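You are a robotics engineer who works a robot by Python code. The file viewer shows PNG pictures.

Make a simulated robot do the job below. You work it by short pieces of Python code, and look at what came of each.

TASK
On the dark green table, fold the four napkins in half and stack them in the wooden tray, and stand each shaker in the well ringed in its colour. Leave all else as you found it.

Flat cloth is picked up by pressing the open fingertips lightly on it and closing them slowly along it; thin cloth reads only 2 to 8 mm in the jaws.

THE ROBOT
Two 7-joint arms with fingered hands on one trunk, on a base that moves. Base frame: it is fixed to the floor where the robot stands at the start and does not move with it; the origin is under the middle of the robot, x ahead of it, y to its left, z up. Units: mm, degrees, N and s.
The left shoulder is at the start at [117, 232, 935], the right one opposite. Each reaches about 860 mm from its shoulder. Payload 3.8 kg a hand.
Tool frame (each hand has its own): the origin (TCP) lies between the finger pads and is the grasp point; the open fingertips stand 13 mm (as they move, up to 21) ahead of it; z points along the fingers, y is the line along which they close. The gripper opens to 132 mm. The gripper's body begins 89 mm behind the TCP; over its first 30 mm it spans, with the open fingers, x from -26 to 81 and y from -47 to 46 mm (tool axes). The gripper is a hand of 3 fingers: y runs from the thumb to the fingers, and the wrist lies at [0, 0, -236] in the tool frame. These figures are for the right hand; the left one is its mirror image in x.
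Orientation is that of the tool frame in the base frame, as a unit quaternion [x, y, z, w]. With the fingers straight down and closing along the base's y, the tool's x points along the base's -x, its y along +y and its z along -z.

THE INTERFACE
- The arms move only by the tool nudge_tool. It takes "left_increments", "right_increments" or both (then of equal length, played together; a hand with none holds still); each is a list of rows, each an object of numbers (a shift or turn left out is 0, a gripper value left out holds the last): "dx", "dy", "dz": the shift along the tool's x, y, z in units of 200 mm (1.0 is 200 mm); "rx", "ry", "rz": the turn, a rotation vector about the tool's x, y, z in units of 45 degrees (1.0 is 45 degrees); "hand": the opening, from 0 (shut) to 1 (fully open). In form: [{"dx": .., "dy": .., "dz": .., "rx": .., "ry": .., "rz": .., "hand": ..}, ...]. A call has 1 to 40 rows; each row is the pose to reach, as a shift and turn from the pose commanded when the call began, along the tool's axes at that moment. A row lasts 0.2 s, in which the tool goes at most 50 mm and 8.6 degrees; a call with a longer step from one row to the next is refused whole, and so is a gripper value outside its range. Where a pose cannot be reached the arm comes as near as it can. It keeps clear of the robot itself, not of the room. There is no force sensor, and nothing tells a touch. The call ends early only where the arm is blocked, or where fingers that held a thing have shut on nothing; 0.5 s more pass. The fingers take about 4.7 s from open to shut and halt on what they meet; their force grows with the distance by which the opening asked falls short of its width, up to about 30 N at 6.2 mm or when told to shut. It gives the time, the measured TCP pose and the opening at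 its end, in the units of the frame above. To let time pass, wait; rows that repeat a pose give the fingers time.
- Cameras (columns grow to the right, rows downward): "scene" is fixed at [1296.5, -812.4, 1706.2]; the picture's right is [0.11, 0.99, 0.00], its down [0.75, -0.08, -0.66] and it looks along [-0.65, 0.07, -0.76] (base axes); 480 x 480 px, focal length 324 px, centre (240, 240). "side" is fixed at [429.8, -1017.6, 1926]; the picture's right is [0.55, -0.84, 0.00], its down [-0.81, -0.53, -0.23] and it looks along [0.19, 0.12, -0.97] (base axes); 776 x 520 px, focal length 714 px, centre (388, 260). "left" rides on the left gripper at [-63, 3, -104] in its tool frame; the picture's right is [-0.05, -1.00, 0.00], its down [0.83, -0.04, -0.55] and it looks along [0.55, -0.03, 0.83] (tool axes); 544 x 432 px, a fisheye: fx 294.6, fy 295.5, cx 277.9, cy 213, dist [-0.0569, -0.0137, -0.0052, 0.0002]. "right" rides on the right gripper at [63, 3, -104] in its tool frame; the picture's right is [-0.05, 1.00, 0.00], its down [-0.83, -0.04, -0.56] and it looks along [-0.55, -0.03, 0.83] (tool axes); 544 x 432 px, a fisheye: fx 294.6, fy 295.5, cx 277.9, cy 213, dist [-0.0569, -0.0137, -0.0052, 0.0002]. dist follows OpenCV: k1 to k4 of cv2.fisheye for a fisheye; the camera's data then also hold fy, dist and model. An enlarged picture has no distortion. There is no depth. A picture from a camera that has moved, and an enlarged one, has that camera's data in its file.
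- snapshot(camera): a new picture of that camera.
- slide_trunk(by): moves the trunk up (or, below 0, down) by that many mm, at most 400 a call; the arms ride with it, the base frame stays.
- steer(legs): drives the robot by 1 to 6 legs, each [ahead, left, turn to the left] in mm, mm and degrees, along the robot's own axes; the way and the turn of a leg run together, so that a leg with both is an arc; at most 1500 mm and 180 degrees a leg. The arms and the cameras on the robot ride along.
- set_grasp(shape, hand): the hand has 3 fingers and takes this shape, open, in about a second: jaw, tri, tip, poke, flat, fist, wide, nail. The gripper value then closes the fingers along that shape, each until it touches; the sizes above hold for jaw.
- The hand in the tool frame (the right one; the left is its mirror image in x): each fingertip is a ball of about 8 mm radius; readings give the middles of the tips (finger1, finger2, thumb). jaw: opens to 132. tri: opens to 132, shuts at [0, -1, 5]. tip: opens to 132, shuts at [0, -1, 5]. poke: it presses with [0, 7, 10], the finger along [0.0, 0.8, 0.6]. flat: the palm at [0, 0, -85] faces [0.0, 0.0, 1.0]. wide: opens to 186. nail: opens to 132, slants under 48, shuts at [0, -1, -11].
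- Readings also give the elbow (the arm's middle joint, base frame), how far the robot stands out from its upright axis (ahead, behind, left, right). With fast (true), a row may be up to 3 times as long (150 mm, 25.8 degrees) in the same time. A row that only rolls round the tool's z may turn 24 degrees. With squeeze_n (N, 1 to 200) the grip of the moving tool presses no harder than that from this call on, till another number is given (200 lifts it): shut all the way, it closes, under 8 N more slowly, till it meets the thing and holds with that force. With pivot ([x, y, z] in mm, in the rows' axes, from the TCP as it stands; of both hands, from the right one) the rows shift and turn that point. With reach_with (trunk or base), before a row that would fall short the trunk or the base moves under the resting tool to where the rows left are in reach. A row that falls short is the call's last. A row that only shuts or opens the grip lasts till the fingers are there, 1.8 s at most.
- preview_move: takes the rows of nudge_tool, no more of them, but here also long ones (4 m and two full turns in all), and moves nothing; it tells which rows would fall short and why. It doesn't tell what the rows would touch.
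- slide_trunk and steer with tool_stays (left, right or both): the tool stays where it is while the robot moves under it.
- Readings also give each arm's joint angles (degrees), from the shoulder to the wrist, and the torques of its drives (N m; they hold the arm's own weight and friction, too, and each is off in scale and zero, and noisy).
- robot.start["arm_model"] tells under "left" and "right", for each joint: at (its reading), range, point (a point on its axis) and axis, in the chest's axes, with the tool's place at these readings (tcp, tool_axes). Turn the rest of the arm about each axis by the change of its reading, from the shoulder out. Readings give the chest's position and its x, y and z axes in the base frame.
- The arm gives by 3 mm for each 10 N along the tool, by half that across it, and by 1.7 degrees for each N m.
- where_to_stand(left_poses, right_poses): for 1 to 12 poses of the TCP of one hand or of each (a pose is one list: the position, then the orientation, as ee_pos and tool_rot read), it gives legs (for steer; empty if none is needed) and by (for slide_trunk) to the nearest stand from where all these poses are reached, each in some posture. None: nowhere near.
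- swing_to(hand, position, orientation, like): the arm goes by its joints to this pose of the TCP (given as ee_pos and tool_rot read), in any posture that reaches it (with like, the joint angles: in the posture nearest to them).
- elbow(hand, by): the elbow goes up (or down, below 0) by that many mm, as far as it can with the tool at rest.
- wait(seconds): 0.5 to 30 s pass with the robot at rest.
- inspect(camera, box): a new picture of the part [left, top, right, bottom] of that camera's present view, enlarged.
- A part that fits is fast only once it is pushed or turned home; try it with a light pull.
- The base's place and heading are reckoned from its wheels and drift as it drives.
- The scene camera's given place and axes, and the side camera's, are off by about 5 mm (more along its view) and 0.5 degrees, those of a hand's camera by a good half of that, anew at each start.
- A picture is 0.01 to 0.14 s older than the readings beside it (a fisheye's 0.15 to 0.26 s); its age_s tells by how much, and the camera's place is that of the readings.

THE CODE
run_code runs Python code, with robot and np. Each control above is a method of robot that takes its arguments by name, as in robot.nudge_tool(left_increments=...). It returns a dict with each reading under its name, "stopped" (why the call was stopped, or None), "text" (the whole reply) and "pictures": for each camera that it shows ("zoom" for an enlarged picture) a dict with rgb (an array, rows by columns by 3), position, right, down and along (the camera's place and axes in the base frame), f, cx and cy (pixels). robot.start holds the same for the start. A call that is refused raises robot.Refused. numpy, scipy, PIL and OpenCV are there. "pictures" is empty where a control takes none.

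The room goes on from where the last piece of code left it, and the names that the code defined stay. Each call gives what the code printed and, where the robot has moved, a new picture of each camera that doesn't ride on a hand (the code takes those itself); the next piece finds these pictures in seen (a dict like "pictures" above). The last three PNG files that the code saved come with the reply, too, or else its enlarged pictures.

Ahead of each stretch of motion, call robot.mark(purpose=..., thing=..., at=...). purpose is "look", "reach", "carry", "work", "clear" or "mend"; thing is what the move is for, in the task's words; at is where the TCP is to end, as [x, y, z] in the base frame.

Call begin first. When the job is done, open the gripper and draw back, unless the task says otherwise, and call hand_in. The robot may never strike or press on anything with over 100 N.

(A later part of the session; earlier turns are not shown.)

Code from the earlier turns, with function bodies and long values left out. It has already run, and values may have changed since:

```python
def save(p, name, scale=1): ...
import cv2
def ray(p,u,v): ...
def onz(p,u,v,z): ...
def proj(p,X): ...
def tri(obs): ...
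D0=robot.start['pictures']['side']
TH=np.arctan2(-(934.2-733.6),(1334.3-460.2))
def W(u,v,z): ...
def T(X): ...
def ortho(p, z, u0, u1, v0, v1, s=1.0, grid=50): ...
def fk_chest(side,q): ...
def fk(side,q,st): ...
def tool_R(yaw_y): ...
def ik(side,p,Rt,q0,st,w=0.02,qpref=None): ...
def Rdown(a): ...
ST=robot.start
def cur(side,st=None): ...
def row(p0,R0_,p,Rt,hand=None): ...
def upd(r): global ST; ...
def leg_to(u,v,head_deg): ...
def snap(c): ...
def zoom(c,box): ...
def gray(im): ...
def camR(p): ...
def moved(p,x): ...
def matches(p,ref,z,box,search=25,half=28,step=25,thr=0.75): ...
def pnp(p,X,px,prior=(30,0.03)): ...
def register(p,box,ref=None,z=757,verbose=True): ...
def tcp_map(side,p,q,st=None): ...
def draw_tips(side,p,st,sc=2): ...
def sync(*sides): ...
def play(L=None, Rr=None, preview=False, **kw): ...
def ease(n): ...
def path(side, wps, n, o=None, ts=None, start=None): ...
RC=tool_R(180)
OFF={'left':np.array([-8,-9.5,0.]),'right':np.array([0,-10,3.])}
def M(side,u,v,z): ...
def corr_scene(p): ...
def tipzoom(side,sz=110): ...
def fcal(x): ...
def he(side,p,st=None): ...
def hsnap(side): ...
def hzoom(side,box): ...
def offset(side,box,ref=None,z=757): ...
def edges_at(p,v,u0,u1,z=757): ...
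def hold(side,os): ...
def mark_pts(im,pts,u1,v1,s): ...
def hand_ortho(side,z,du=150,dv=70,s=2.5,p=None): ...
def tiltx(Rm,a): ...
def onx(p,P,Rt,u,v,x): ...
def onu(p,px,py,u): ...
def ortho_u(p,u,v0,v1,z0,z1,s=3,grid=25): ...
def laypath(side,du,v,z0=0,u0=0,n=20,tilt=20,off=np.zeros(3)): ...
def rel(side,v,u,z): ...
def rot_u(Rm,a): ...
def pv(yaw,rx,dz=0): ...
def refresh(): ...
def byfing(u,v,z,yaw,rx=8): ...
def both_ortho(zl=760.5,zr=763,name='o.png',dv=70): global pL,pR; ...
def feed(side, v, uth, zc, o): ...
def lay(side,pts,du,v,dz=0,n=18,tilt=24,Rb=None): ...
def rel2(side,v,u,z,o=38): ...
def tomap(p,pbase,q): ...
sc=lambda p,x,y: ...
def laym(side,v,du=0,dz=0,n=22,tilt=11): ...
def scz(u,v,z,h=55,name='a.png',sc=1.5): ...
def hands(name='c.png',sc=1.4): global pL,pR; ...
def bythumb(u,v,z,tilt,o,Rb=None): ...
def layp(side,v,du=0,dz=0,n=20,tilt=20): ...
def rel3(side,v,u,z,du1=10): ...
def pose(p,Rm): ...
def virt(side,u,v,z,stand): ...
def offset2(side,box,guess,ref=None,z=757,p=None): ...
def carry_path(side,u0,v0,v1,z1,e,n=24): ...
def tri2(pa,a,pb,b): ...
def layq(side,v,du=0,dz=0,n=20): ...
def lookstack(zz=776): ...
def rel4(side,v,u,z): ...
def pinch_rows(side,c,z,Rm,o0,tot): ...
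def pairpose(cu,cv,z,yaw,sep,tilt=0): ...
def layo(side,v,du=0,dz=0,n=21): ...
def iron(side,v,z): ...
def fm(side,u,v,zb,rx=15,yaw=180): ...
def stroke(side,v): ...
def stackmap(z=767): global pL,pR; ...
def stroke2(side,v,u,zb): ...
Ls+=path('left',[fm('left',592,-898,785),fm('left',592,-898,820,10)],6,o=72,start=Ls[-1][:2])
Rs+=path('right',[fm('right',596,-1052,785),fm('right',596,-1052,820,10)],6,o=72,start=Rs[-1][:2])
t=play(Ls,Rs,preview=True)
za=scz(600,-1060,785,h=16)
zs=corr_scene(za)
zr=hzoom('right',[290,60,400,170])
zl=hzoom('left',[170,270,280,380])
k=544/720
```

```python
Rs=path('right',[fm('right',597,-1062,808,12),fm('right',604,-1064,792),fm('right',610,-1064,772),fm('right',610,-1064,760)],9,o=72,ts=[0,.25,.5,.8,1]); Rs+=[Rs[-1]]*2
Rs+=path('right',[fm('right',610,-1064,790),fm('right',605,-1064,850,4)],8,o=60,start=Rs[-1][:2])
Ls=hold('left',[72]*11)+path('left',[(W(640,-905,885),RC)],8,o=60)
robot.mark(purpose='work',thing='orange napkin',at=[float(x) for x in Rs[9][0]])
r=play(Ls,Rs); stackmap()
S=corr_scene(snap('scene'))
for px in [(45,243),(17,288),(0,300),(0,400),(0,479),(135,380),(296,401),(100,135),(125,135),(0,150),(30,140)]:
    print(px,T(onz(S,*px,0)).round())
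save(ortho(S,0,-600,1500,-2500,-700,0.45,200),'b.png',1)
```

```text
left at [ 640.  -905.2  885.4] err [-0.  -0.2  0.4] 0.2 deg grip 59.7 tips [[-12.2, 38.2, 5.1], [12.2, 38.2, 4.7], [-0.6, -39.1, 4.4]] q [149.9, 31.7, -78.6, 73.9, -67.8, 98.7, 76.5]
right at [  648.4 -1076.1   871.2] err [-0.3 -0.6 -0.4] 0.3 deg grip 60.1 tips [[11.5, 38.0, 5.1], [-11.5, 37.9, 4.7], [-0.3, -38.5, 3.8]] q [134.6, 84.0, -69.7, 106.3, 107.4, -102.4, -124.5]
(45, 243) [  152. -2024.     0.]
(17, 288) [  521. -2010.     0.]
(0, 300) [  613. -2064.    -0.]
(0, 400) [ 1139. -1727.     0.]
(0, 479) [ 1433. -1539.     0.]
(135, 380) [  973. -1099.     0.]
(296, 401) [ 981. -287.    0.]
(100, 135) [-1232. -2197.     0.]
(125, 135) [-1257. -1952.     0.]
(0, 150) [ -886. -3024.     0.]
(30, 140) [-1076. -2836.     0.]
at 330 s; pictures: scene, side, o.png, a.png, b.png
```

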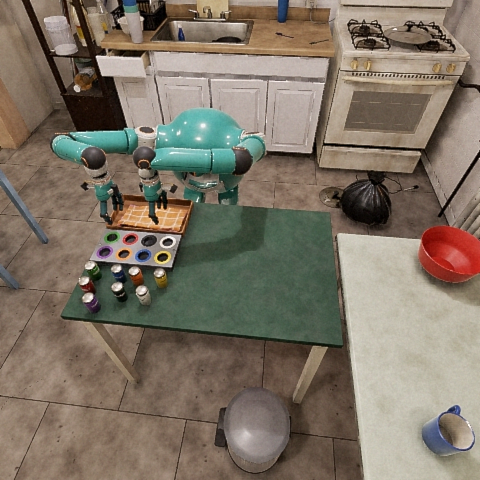

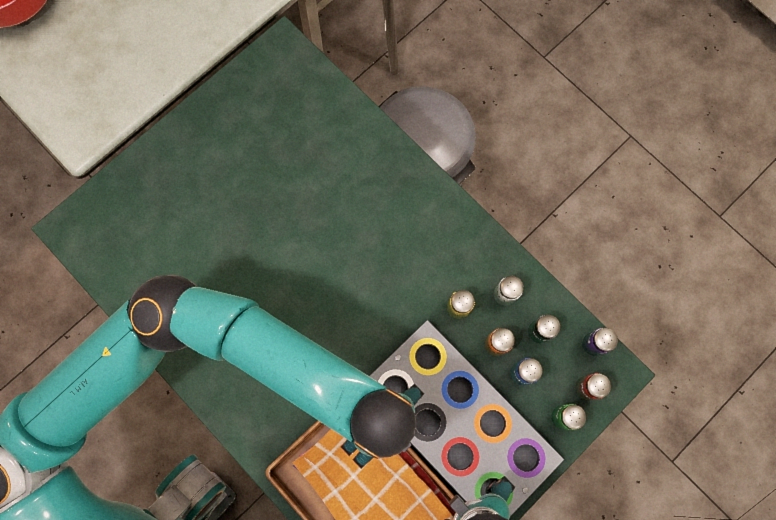

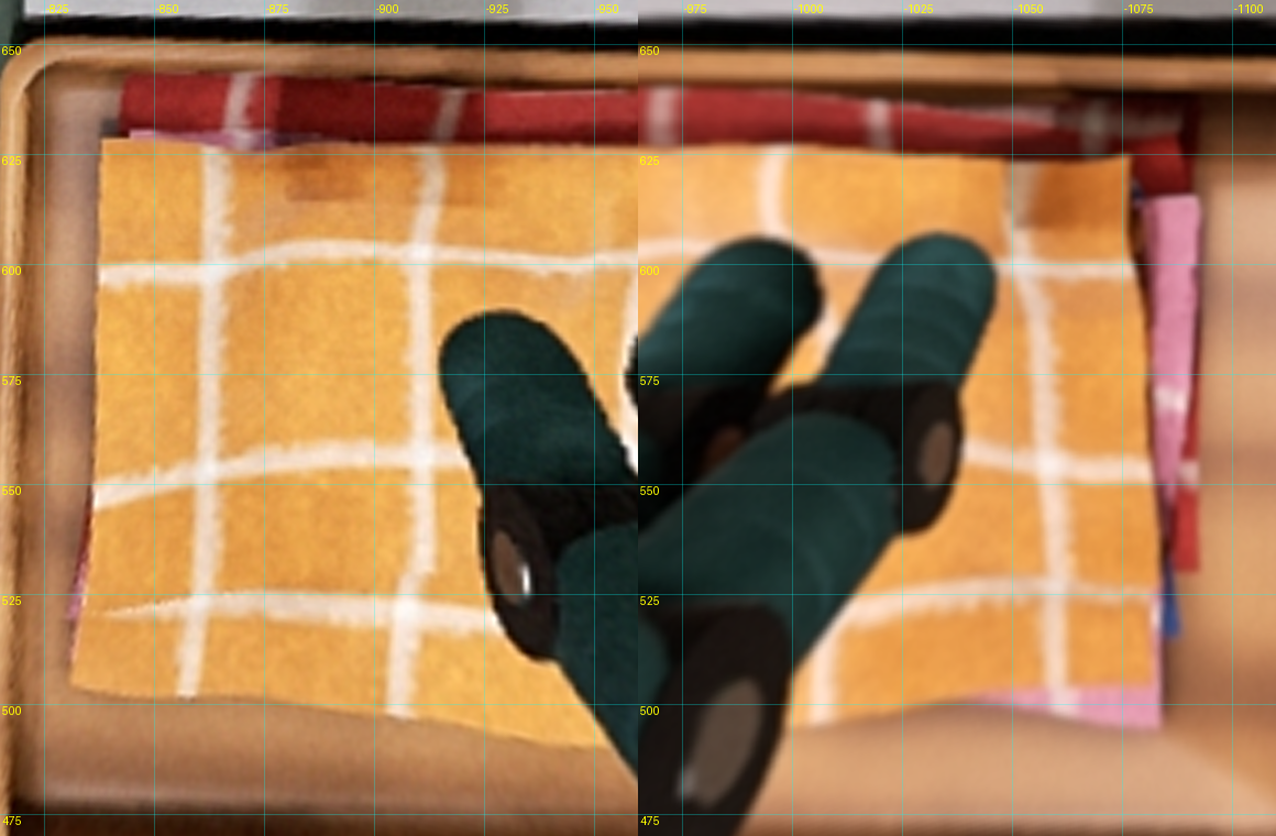

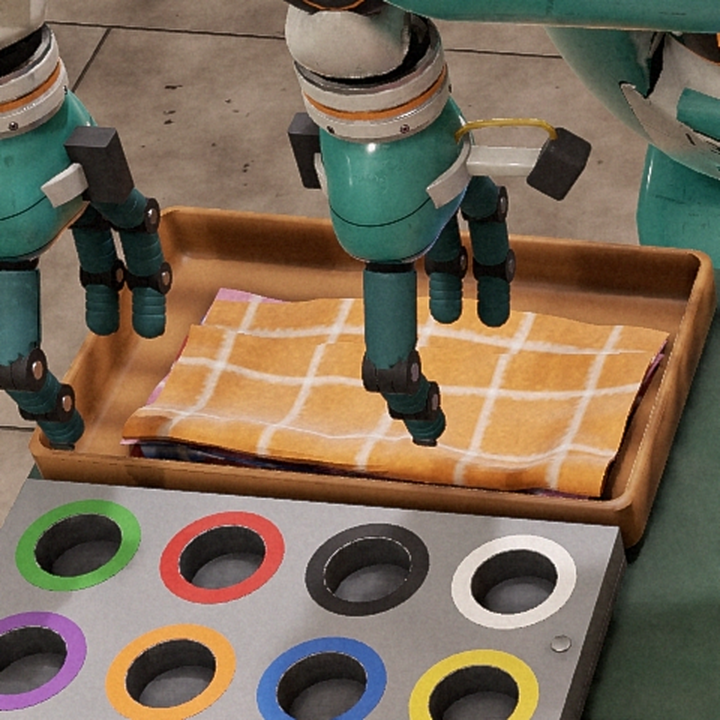

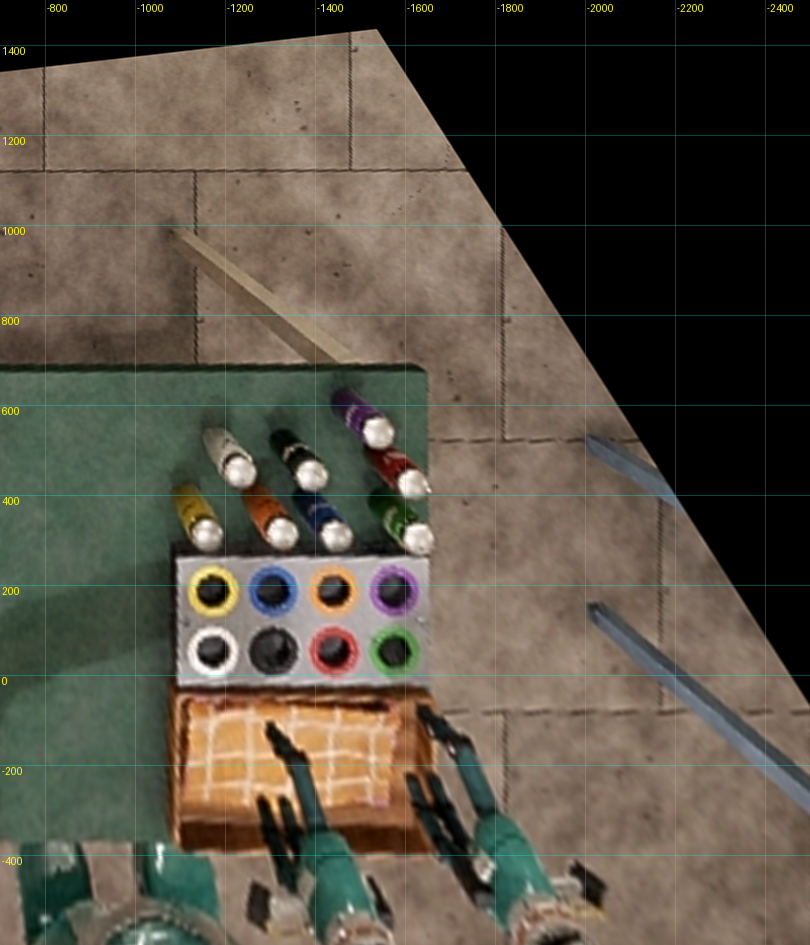

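```python
Ls=path('left',[fm('left',606,-950,815,12),fm('left',610,-965,785),fm('left',609,-965,763)],9,o=72,ts=[0,.55,.8,1])
Ls+=path('left',[fm('left',586,-965,761.5)],7,o=72,start=Ls[-1][:2])
Rs=path('right',[(W(650,-1135,890),RC)],7,o=60); Rs+=[Rs[-1]]*9
t=play(Ls,Rs,preview=True); print(t[:100])
if t.startswith('every'):
    robot.mark(purpose='work',thing='orange napkin',at=[float(x) for x in Ls[-1][0]])
    r=play(Ls,Rs); stackmap(); hands()
```

```text
every row is in reach
left fingertips at the last pose, as now bent (base frame): [[355.0, -1075.0, 
left at [ 622.9 -980.6  791.3] err [ 0.8 -0.2  0.7] 0.2 deg grip 70.6 tips [[-12.0, 43.5, 5.3], [12.3, 43.2, 4.9], [1.0, -43.9, 3.4]] q [148.1, 21.1, -85.8, 83.3, -84.0, 84.9, 93.2]
right at [  649.8 -1135.    890.1] err [-0.2 -0.   0.1] 0.2 deg grip 60.1 tips [[11.5, 38.0, 5.1], [-11.5, 37.9, 4.7], [-0.3, -38.5, 3.8]] q [135.8, 88.4, -71.0, 98.9, 109.1, -108.0, -135.3]
at 334 s; pictures: scene, side, o.png, a.png, c.png
```

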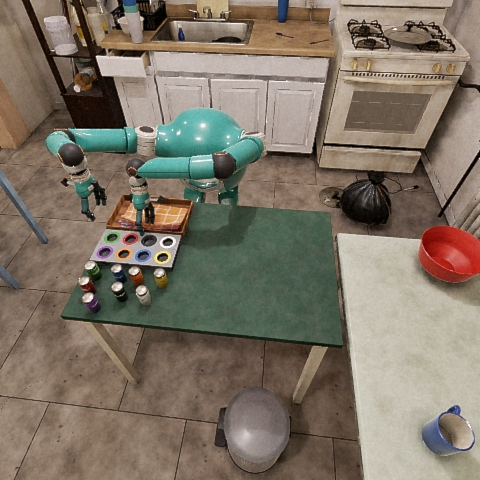

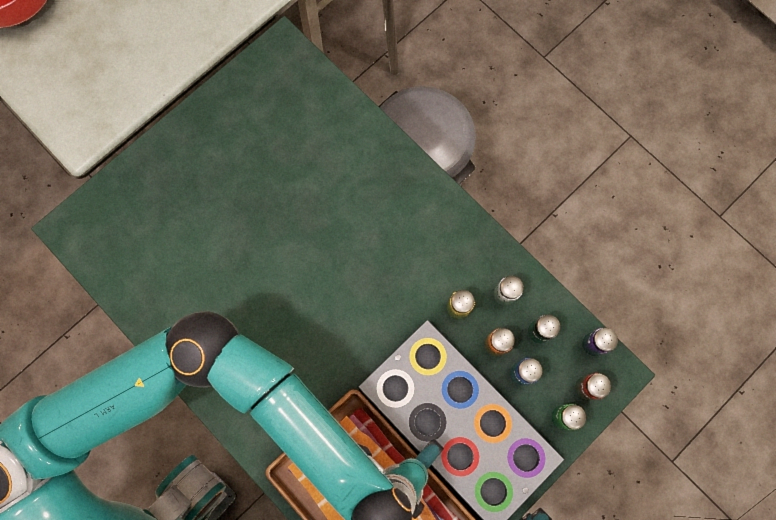

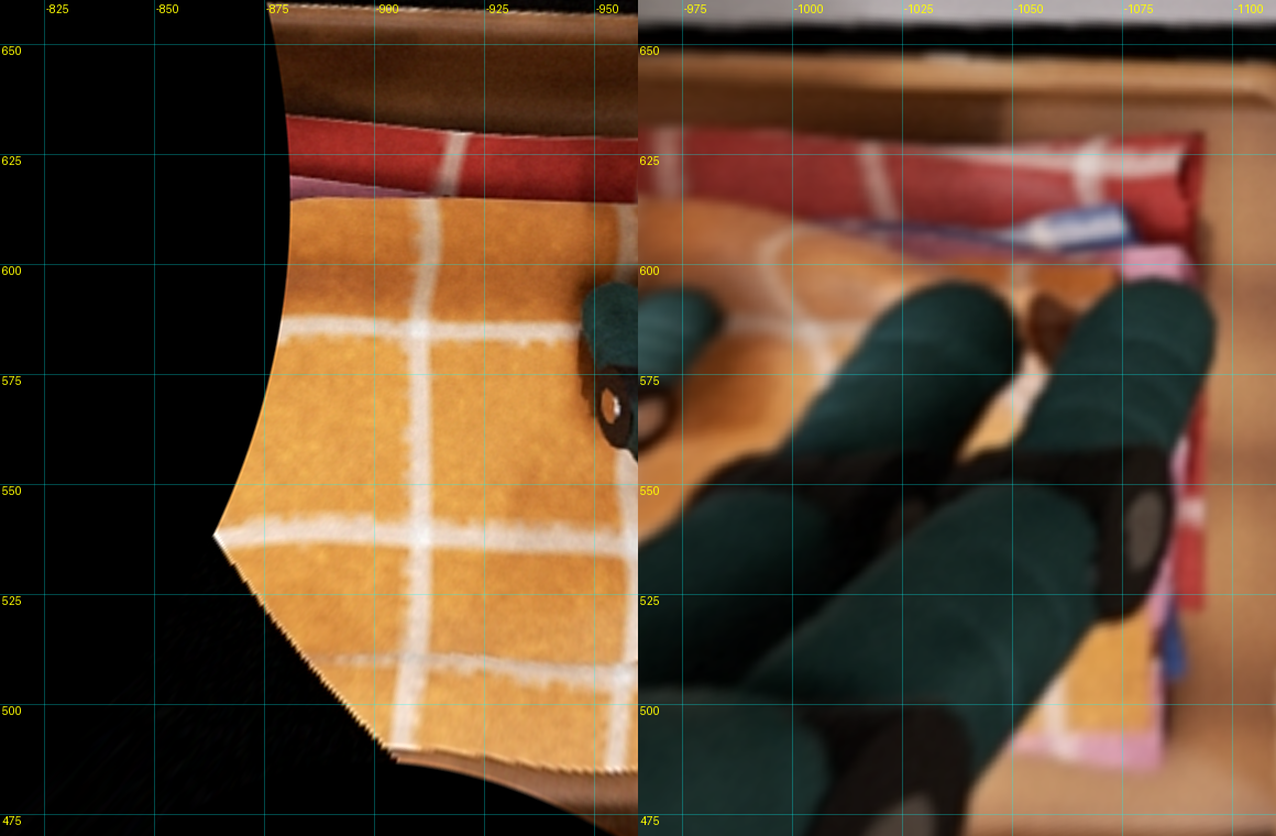

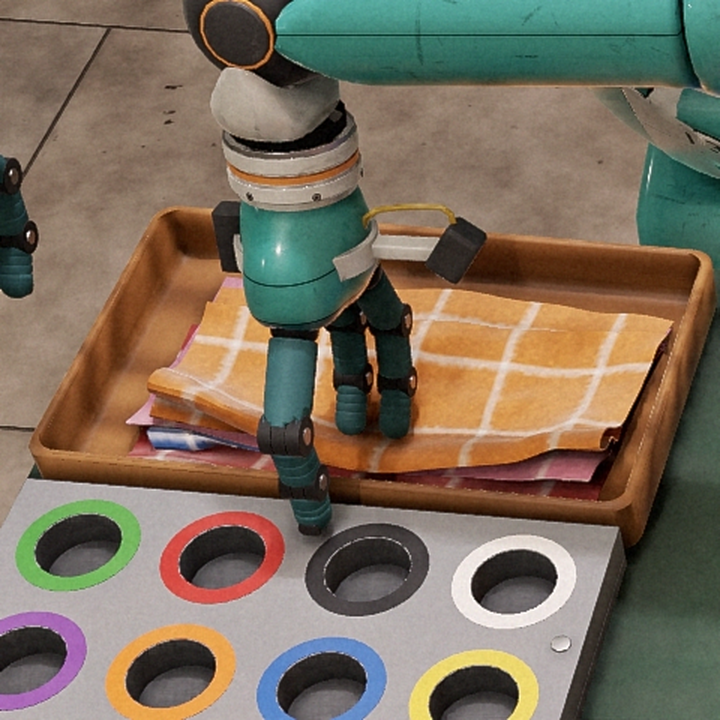

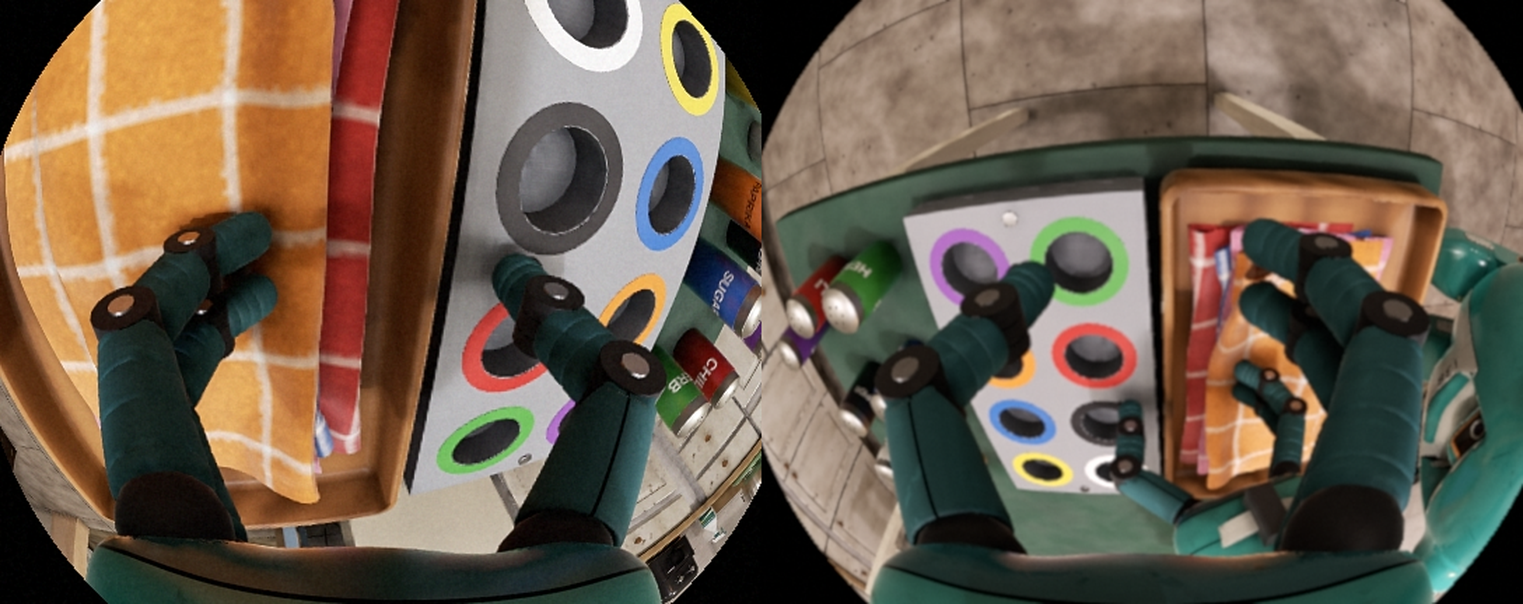

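```python
robot.mark(purpose='clear',thing='orange napkin',at=[float(x) for x in W(620,-930,895)])
Ls=path('left',[fm('left',586,-965,790),(W(620,-930,895),RC)],9,o=60)
r=play(Ls); 
oL,pL,qL=offset2('left',(680,790,-1090,-840),OFF['left'],z=782)
za=scz(560,-975,780,h=40); zs=corr_scene(za)
save(np.vstack([ortho(zs,766,470,660,-1110,-815,4,25)]),'o.png',1.0); hands()
```

```text
left at [ 620.  -930.7  895.5] err [-0.  -0.7  0.5] 0.3 deg grip 59.3 tips [[-11.3, 37.6, 6.3], [12.8, 36.9, 6.1], [0.0, -38.9, 4.6]] q [152.0, 28.2, -78.1, 72.5, -66.4, 98.8, 79.3]
n 32 med err 0.56 shift [-2.6 -0.7  0.5] rot [-0.37, -0.5, 0.78]
left tcp in map [ 624.4 -916.7  891.6] OFF [ -4.5 -14.    3.9] tips [[586.8, -905.9, 884.7], [587.8, -930.0, 885.1], [663.4, -916.3, 887.4]]
at 336 s; pictures: scene, side, a.png, o.png, c.png
```

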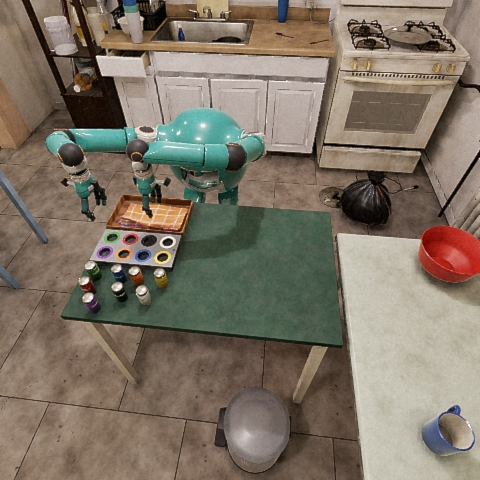

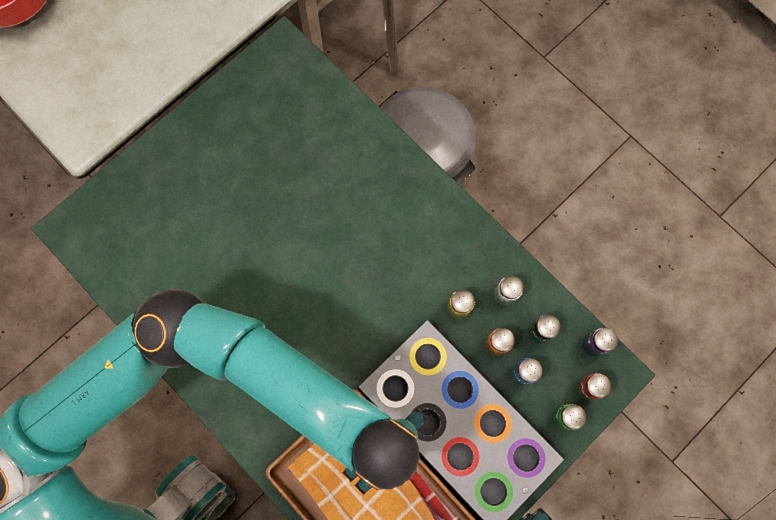

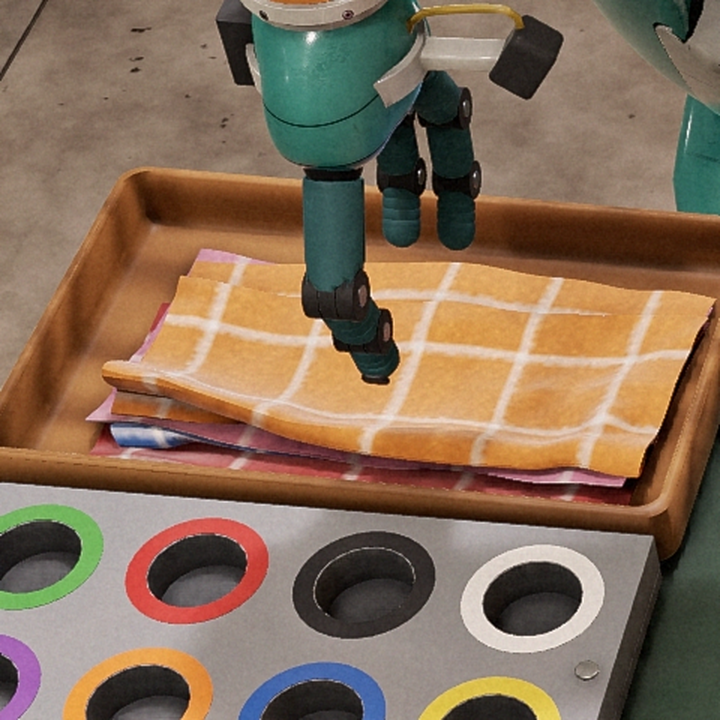

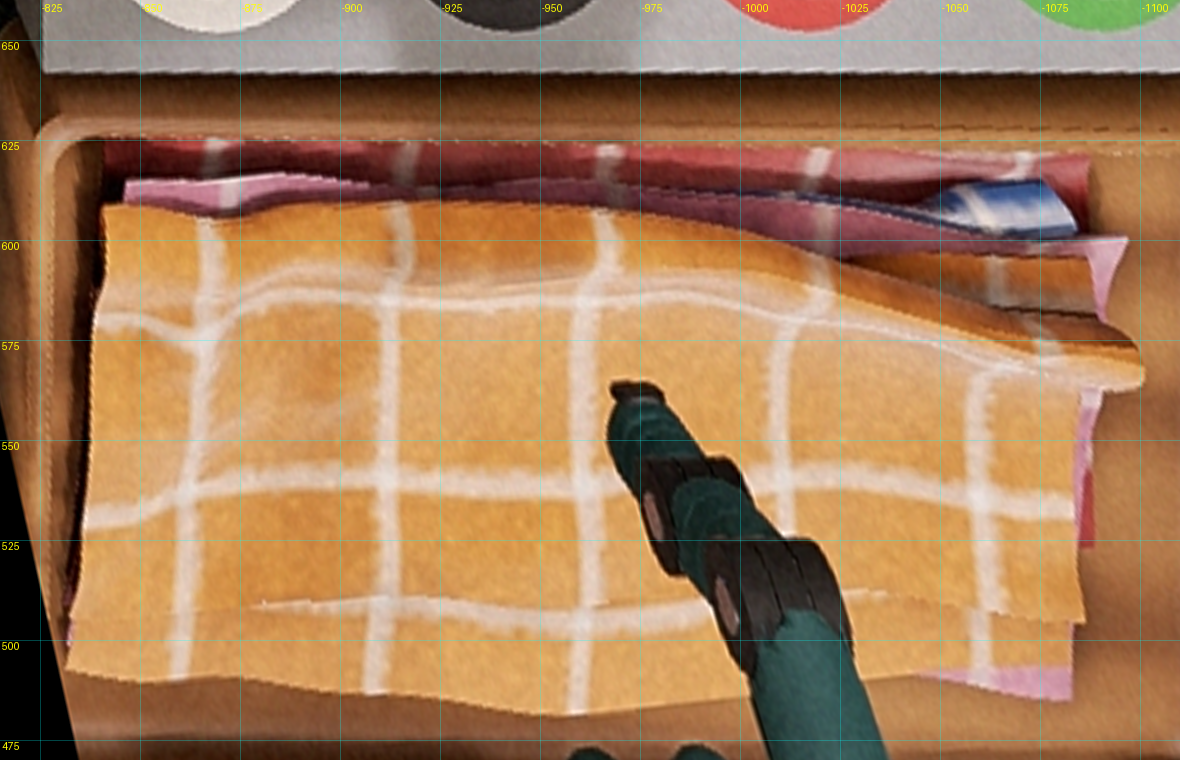

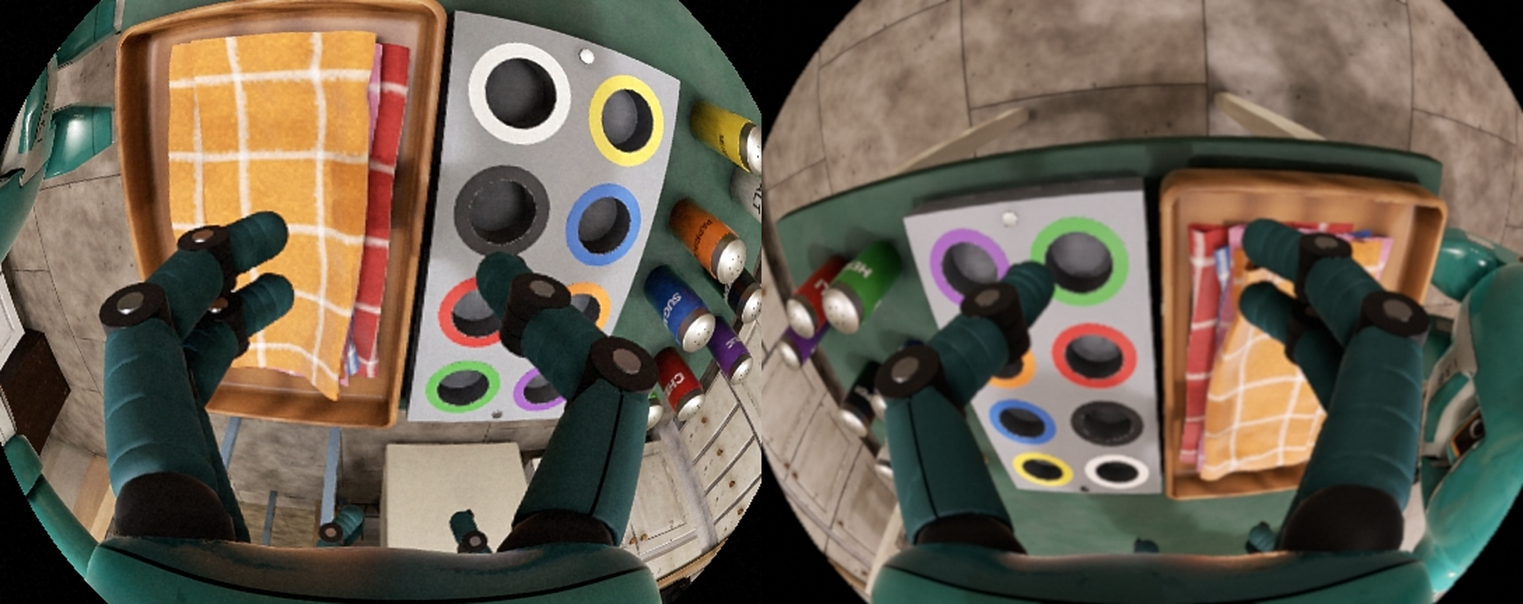

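```python
zl=hzoom('left',[130,270,430,420]); save(zl,'b.png',2)
for px,z in [((387/1.4,447/1.4),750),((523/1.4,445/1.4),750),((232/1.4,425/1.4),0),((333/1.4,430/1.4),0)]:
    print(px,T(onz(pL,*px,z)).round())
save(ortho(pL,750,-200,1800,-2800,-1000,0.45,200),'o.png',1)
NAMES=['yellow','white','blue','black','orange','red','purple','green']
SH0={'yellow':(652.1,-1008.8),'white':(713.6,-1061.3),'blue':(618.4,-1151.9),'black':(691.2,-1141.0),'orange':(634.7,-1091.9),'red':(655.7,-1251.5),'purple':(722.1,-1225.5),'green':(594.2,-1243.1)}
WL0={'yellow':(554.4,-1010.0),'blue':(538.4,-1080.7),'orange':(522.4,-1150.4),'purple':(506.2,-1221.0),'white':(484.6,-994.8),'black':(468.7,-1064.5),'red':(452.2,-1134.6),'green':(436.2,-1205.0)}
SH={k:T(np.array([*v,0]))[:2] for k,v in SH0.items()}; WL={k:T(np.array([*v,0]))[:2] for k,v in WL0.items()}
for k in NAMES: print(k,SH[k].round(1),WL[k].round(1))
```

```text
(276.42857142857144, 319.2857142857143) [  635. -1221.   750.]
(373.5714285714286, 317.8571428571429) [  785. -1222.   750.]
(165.71428571428572, 303.5714285714286) [   30. -2210.     0.]
(237.85714285714286, 307.14285714285717) [  465. -2177.     0.]
yellow [ 861.2 -837.4] [ 766.3 -860.4]
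white [ 932.9 -874.8] [ 694.8 -861.2]
blue [ 860.4 -984.4] [ 766.5 -932.9]
black [ 928.9 -957.5] [ 694.9 -932.7]
orange [ 862.9 -922.3] [  766.5 -1004.4]
red [  919.  -1073.1] [  694.5 -1004.7]
purple [  977.9 -1032.9] [  766.5 -1076.8]
green [  857.2 -1078.7] [  694.7 -1076.9]
at 336 s; pictures: b.png, o.png
```

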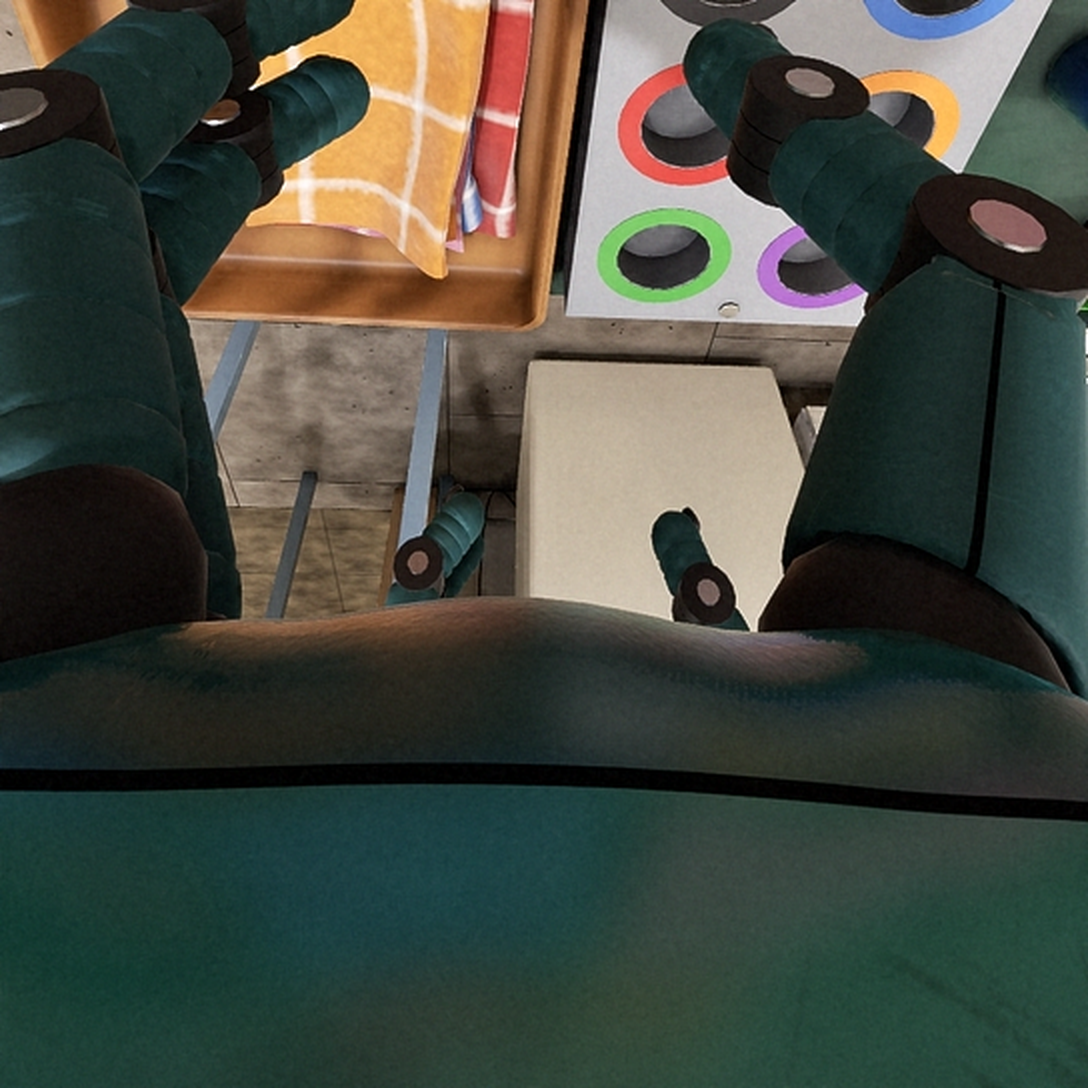

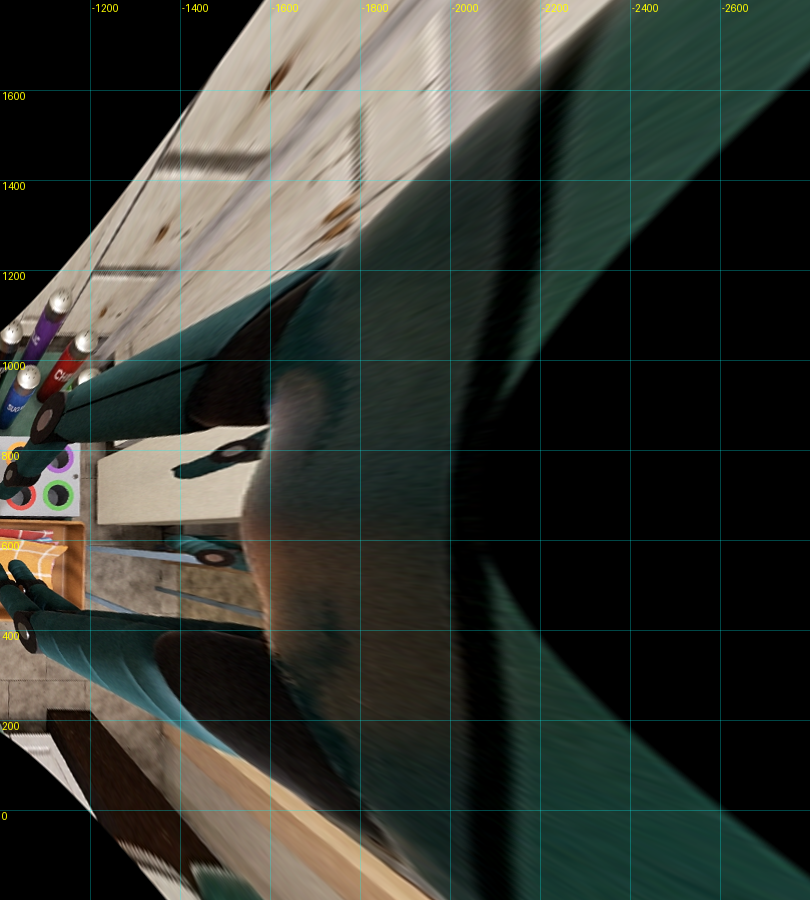

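```python
za=scz(915,-960,790,h=48,sc=2.2)
c=proj(D0,np.array([W(730,-970,782)]))[0]
zd=zoom('side',[c[0]-50,c[1]-50,c[0]+50,c[1]+50]); save(zd,'b.png',1.3)
zl=hzoom('left',[440,60,544,260]); save(zl,'c.png',1.5)
```

```text
at 336 s; pictures: a.png, b.png, c.png
```

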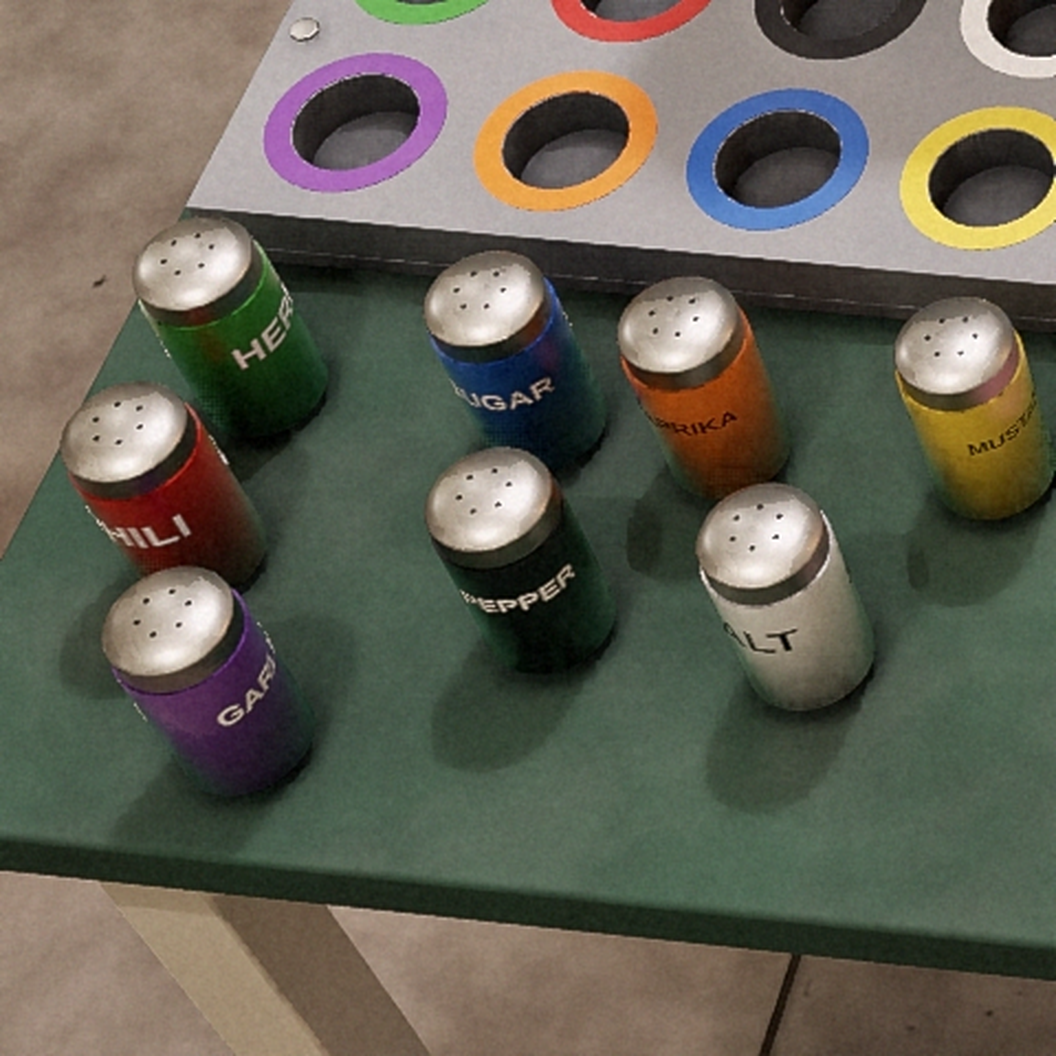

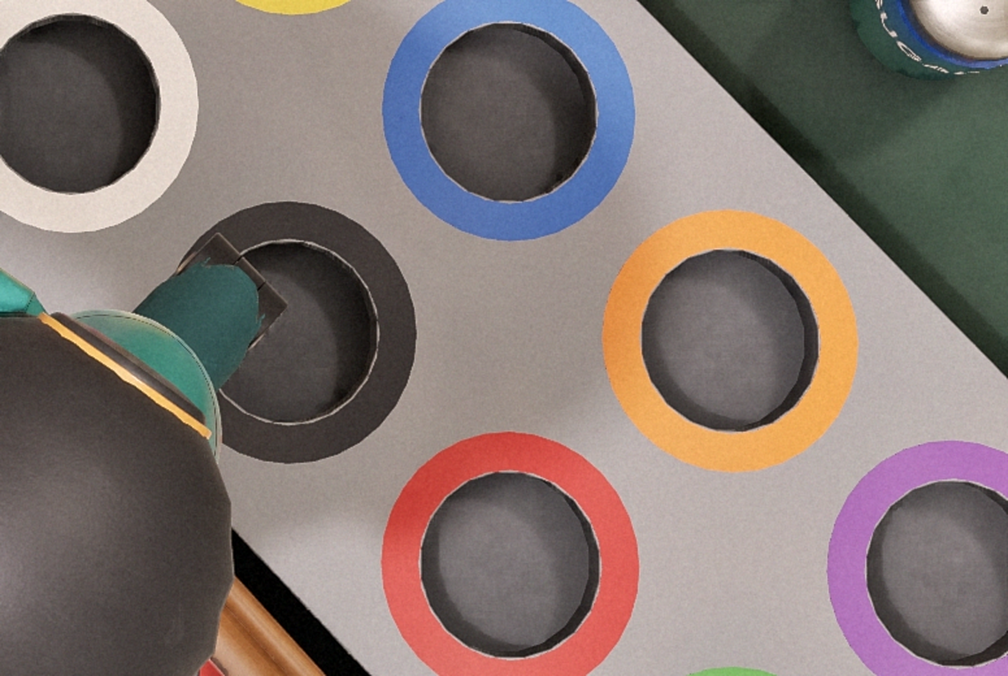

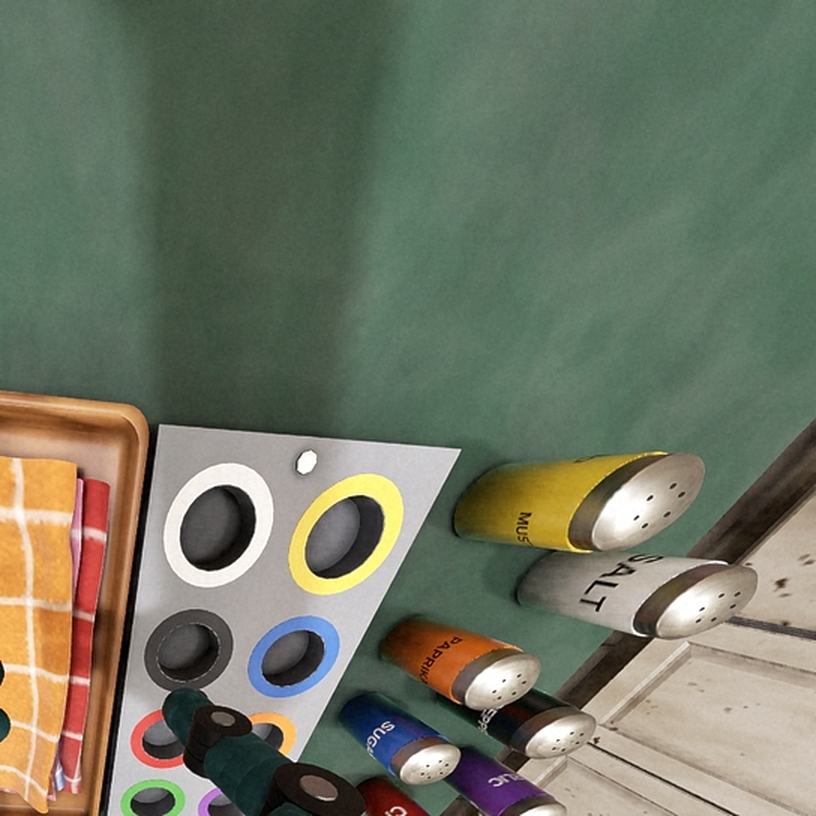

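```python
B=T(list(ST['robot x, y, heading'][:2])+[0]); print(B,ST['robot x, y, heading'][2]-np.degrees(TH))
def rel(a,l,z): return W(B[0]+a,B[1]+l,z)
ORDER=['green','orange','blue','yellow','white','black','red','purple']
for su,sv,yaw in [(720,-1450,45),(780,-1450,45),(780,-1450,135)]:
    vr=lambda p,z: rel(p[1]-sv,-(p[0]-su),z); Rv=tool_R(yaw)
    base=[(rel(470,-240,915),tool_R((180+yaw)/2),None),(rel(430,-150,930),Rv,None)]
    for part in (ORDER[:4],ORDER[4:]):
        seq=list(base)
        for k in part: seq+=[(vr(SH[k],880),Rv,None),(vr(SH[k],805),Rv,None),(vr(SH[k],895),Rv,None),(vr(WL[k],895),Rv,None),(vr(WL[k],808),Rv,None),(vr(WL[k],880),Rv,None)]
        Lq=[(rel(430,100,915),RC,None)]+[(rel(380,270,930),RC,None)]*(len(seq)-1)
        try: print(su,sv,yaw,play(Lq,seq,preview=True)[:330])
        except Exception as e: print(e)
```

```text
[ 136.  -825.9    0. ] 0.3251824874609319
720 -1450 45 every row is in reach
left fingertips at the last pose, as now bent (base frame): [[344.0, -637.0, 925.0], [340.0, -661.0, 925.0], [417.0, -666.0, 927.0]]
right fingertips at the last pose, as now bent (base frame): [[538.0, -982.0, 875.0], [550.0, -1002.0, 875.0], [479.0, -1033.0, 876.0]]
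720 -1450 45 every row is in reach
left fingertips at the last pose, as now bent (base frame): [[344.0, -637.0, 925.0], [340.0, -661.0, 925.0], [417.0, -666.0, 927.0]]
right fingertips at the last pose, as now bent (base frame): [[327.0, -934.0, 875.0], [339.0, -954.0, 875.0], [268.0, -985.0, 876.0]]
780 -1450 45 every row is in reach
left fingertips at the last pose, as now bent (base frame): [[344.0, -637.0, 925.0], [340.0, -661.0, 925.0], [417.0, -666.0, 927.0]]
right fingertips at the last pose, as now bent (base frame): [[551.0, -923.0, 875.0], [564.0, -944.0, 875.0], [492.0, -975.0, 876.0]]
780 -1450 45 every row is in reach
left fingertips at the last pose, as now bent (base frame): [[344.0, -637.0, 925.0], [340.0, -661.0, 925.0], [417.0, -666.0, 927.0]]
right fingertips at the last pose, as now bent (base frame): [[340.0, -875.0, 875.0], [353.0, -896.0, 875.0], [281.0, -926.0, 876.0]]
780 -1450 135 every row is in reach
left fingertips at the last pose, as now bent (base frame): [[344.0, -637.0, 925.0], [340.0, -661.0, 925.0], [417.0, -666.0, 927.0]]
right fingertips at the last pose, as now bent (base frame): [[495.0, -928.0, 875.0], [515.0, -915.0, 875.0], [546.0, -987.0, 876.0]]
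780 -1450 135 every row is in reach
left fingertips at the last pose, as now bent (base frame): [[344.0, -637.0, 925.0], [340.0, -661.0, 925.0], [417.0, -666.0, 927.0]]
right fingertips at the last pose, as now bent (base frame): [[284.0, -880.0, 875.0], [304.0, -867.0, 875.0], [335.0, -939.0, 876.0]]
at 336 s; pictures: scene, side
```

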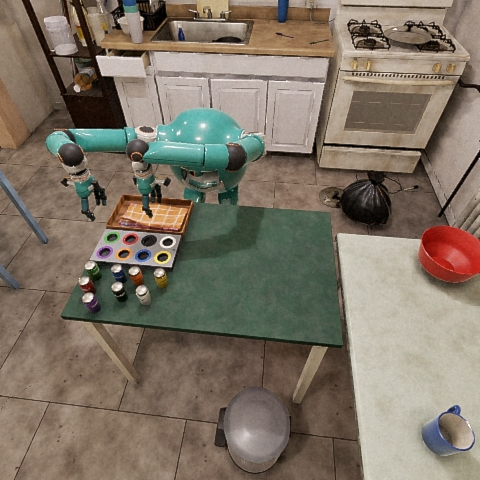

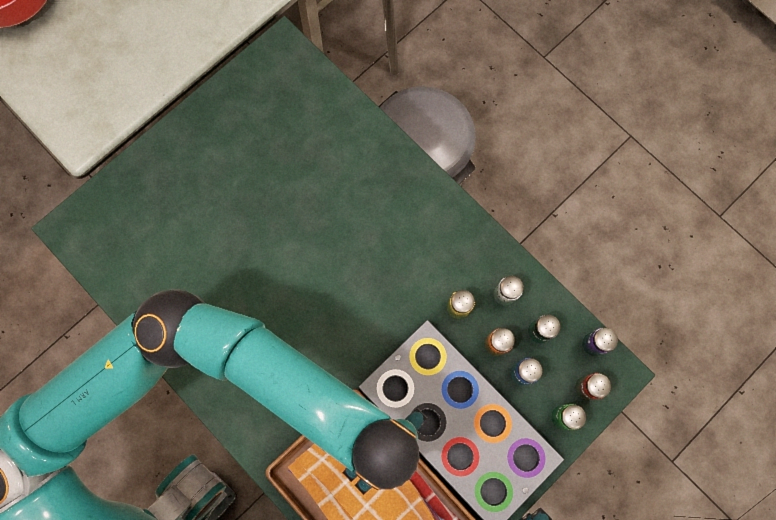

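```python
def leg_between(a,b):
    d=np.array(b[:2],float)-np.array(a[:2],float); hr=np.radians(a[2])
    d=np.array([[np.cos(hr),np.sin(hr)],[-np.sin(hr),np.cos(hr)]])@d; th=np.radians(b[2]-a[2])
    if abs(th)>1e-4:
        V=np.array([[np.sin(th)/th,-(1-np.cos(th))/th],[(1-np.cos(th))/th,np.sin(th)/th]]); d=np.linalg.solve(V,d)
    return [float(d[0]),float(d[1]),float(np.degrees(th))]
h0=ST['robot x, y, heading'][2]-np.degrees(TH)
wp=[(B[0],B[1],h0),(85,-1110,0),(470,-1495,90),(740,-1465,90)]
legs=[leg_between(wp[i],wp[i+1]) for i in range(3)]; print(legs)
n=12
Lq=path('left',[(rel(440,100,925),RC),(rel(380,280,935),RC)],n,o=40)
Rq=path('right',[(rel(470,-230,915),tool_R(112)),(rel(400,-125,915),tool_R(45))],n,o=54,ts=[0,.5,1])
t=play(Lq,Rq,preview=True); print(t[:200])
if t.startswith('every'):
    robot.mark(purpose='reach',thing='green shaker',at=[float(x) for x in W(857,-1079,805)])
    r=play(Lq,Rq); print(r['stands out'],T(r['right_elbow']),T(r['left_elbow']))
    r=upd(robot.steer(legs=legs)); sync()
    print(T(r['left_ee_pos']),T(r['right_ee_pos']),T(list(r['robot x, y, heading'][:2])+[0]),r['robot x, y, heading'][2]-np.degrees(TH),r['time'])
    pR=hsnap('right'); save(pR,'c.png',1.6)
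```

```text
[[-51.78966898569702, -283.9450882052137, -0.325182487460932], [4.013817964273779e-14, -604.7565858160352, 90.0], [30.000000000000018, -270.0, 0.0]]
every row is in reach
left fingertips at the last pose, as now bent (base frame): [[347.0, -628.0, 930.0], [342.0, -651.0, 930.0], [419.0, -657.0, 932.0]]
right fingertips at the last pose, as now ben
Traceback (most recent call last):
  File "code130", line 17, in <module>
    r=play(Lq,Rq); print(r['stands out'],T(r['right_elbow']),T(r['left_elbow']))
  File "code11", line 17, in play
    r=upd(robot.nudge_tool(**args,**kw))
          ~~~~~~~~~~~~~~~~^^^^^^^^^^^^^
Refused: row 3 steps farther than a row can; nothing moved
at 336 s; pictures: scene, side
```

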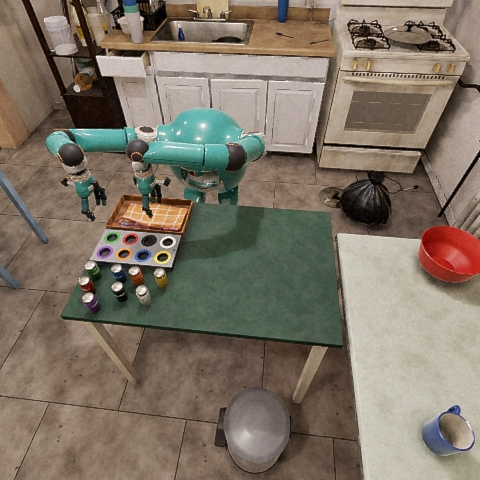

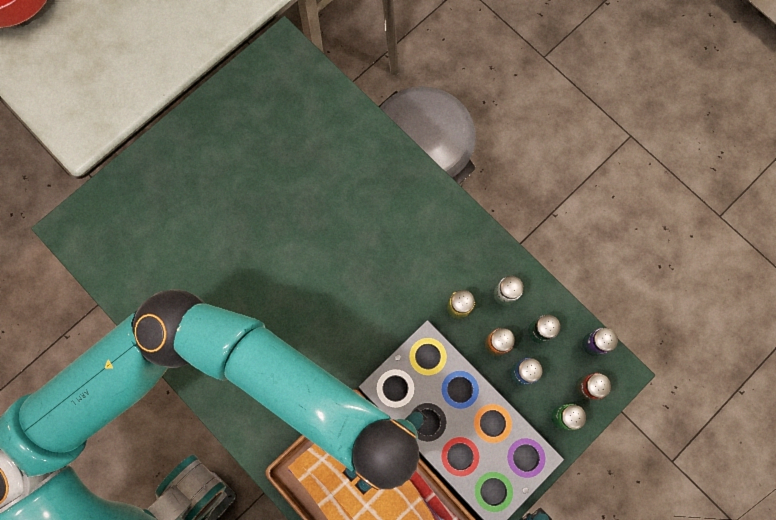

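```python
n=22
Lq=path('left',[(rel(440,100,925),RC),(rel(380,280,935),RC)],15,o=40); Lq+=[Lq[-1]]*(n-15)
Rq=path('right',[(rel(470,-230,915),tool_R(112.5)),(rel(400,-125,915),tool_R(45))],n,o=54,ts=[0,.5,1])
r=play(Lq,Rq); print(r['stands out'],T(r['right_elbow']),T(r['left_elbow']))
if not r['stopped'] and 'short' not in r['text']:
    r=upd(robot.steer(legs=legs)); sync()
    print(T(r['left_ee_pos']),T(r['right_ee_pos']),T(list(r['robot x, y, heading'][:2])+[0]),r['robot x, y, heading'][2]-np.degrees(TH),r['time'])
    pR=hsnap('right'); save(pR,'c.png',1.6)
```

```text
left at [ 515.9 -546.8  935.8] err [-0.1 -0.9  0.8] 0.1 deg grip 39.8 tips [[-12.0, 28.1, 5.1], [12.4, 28.3, 5.4], [-0.1, -29.2, 4.2]] q [145.7, 97.7, -65.1, 120.5, -53.3, 112.7, 63.9]
right at [ 535.4 -951.5  914.7] err [-0.6 -0.5 -0.3] 0.3 deg grip 53.8 tips [[11.9, 35.1, 5.1], [-12.0, 35.3, 6.2], [0.0, -36.1, 4.2]] q [157.0, 72.3, -80.3, 117.7, 126.0, -97.5, 36.6]
[460.0, 300.0, 580.0, 470.0] [  468.7 -1237.5  1095.9] [ 376.4 -317.1 1040.9]
[  448.1 -1089.3   935.7] [  853.  -1068.7   915.1] [  735.  -1468.3     0. ] 90.22518248746093 351.9
at 352 s; pictures: scene, side, c.png
```

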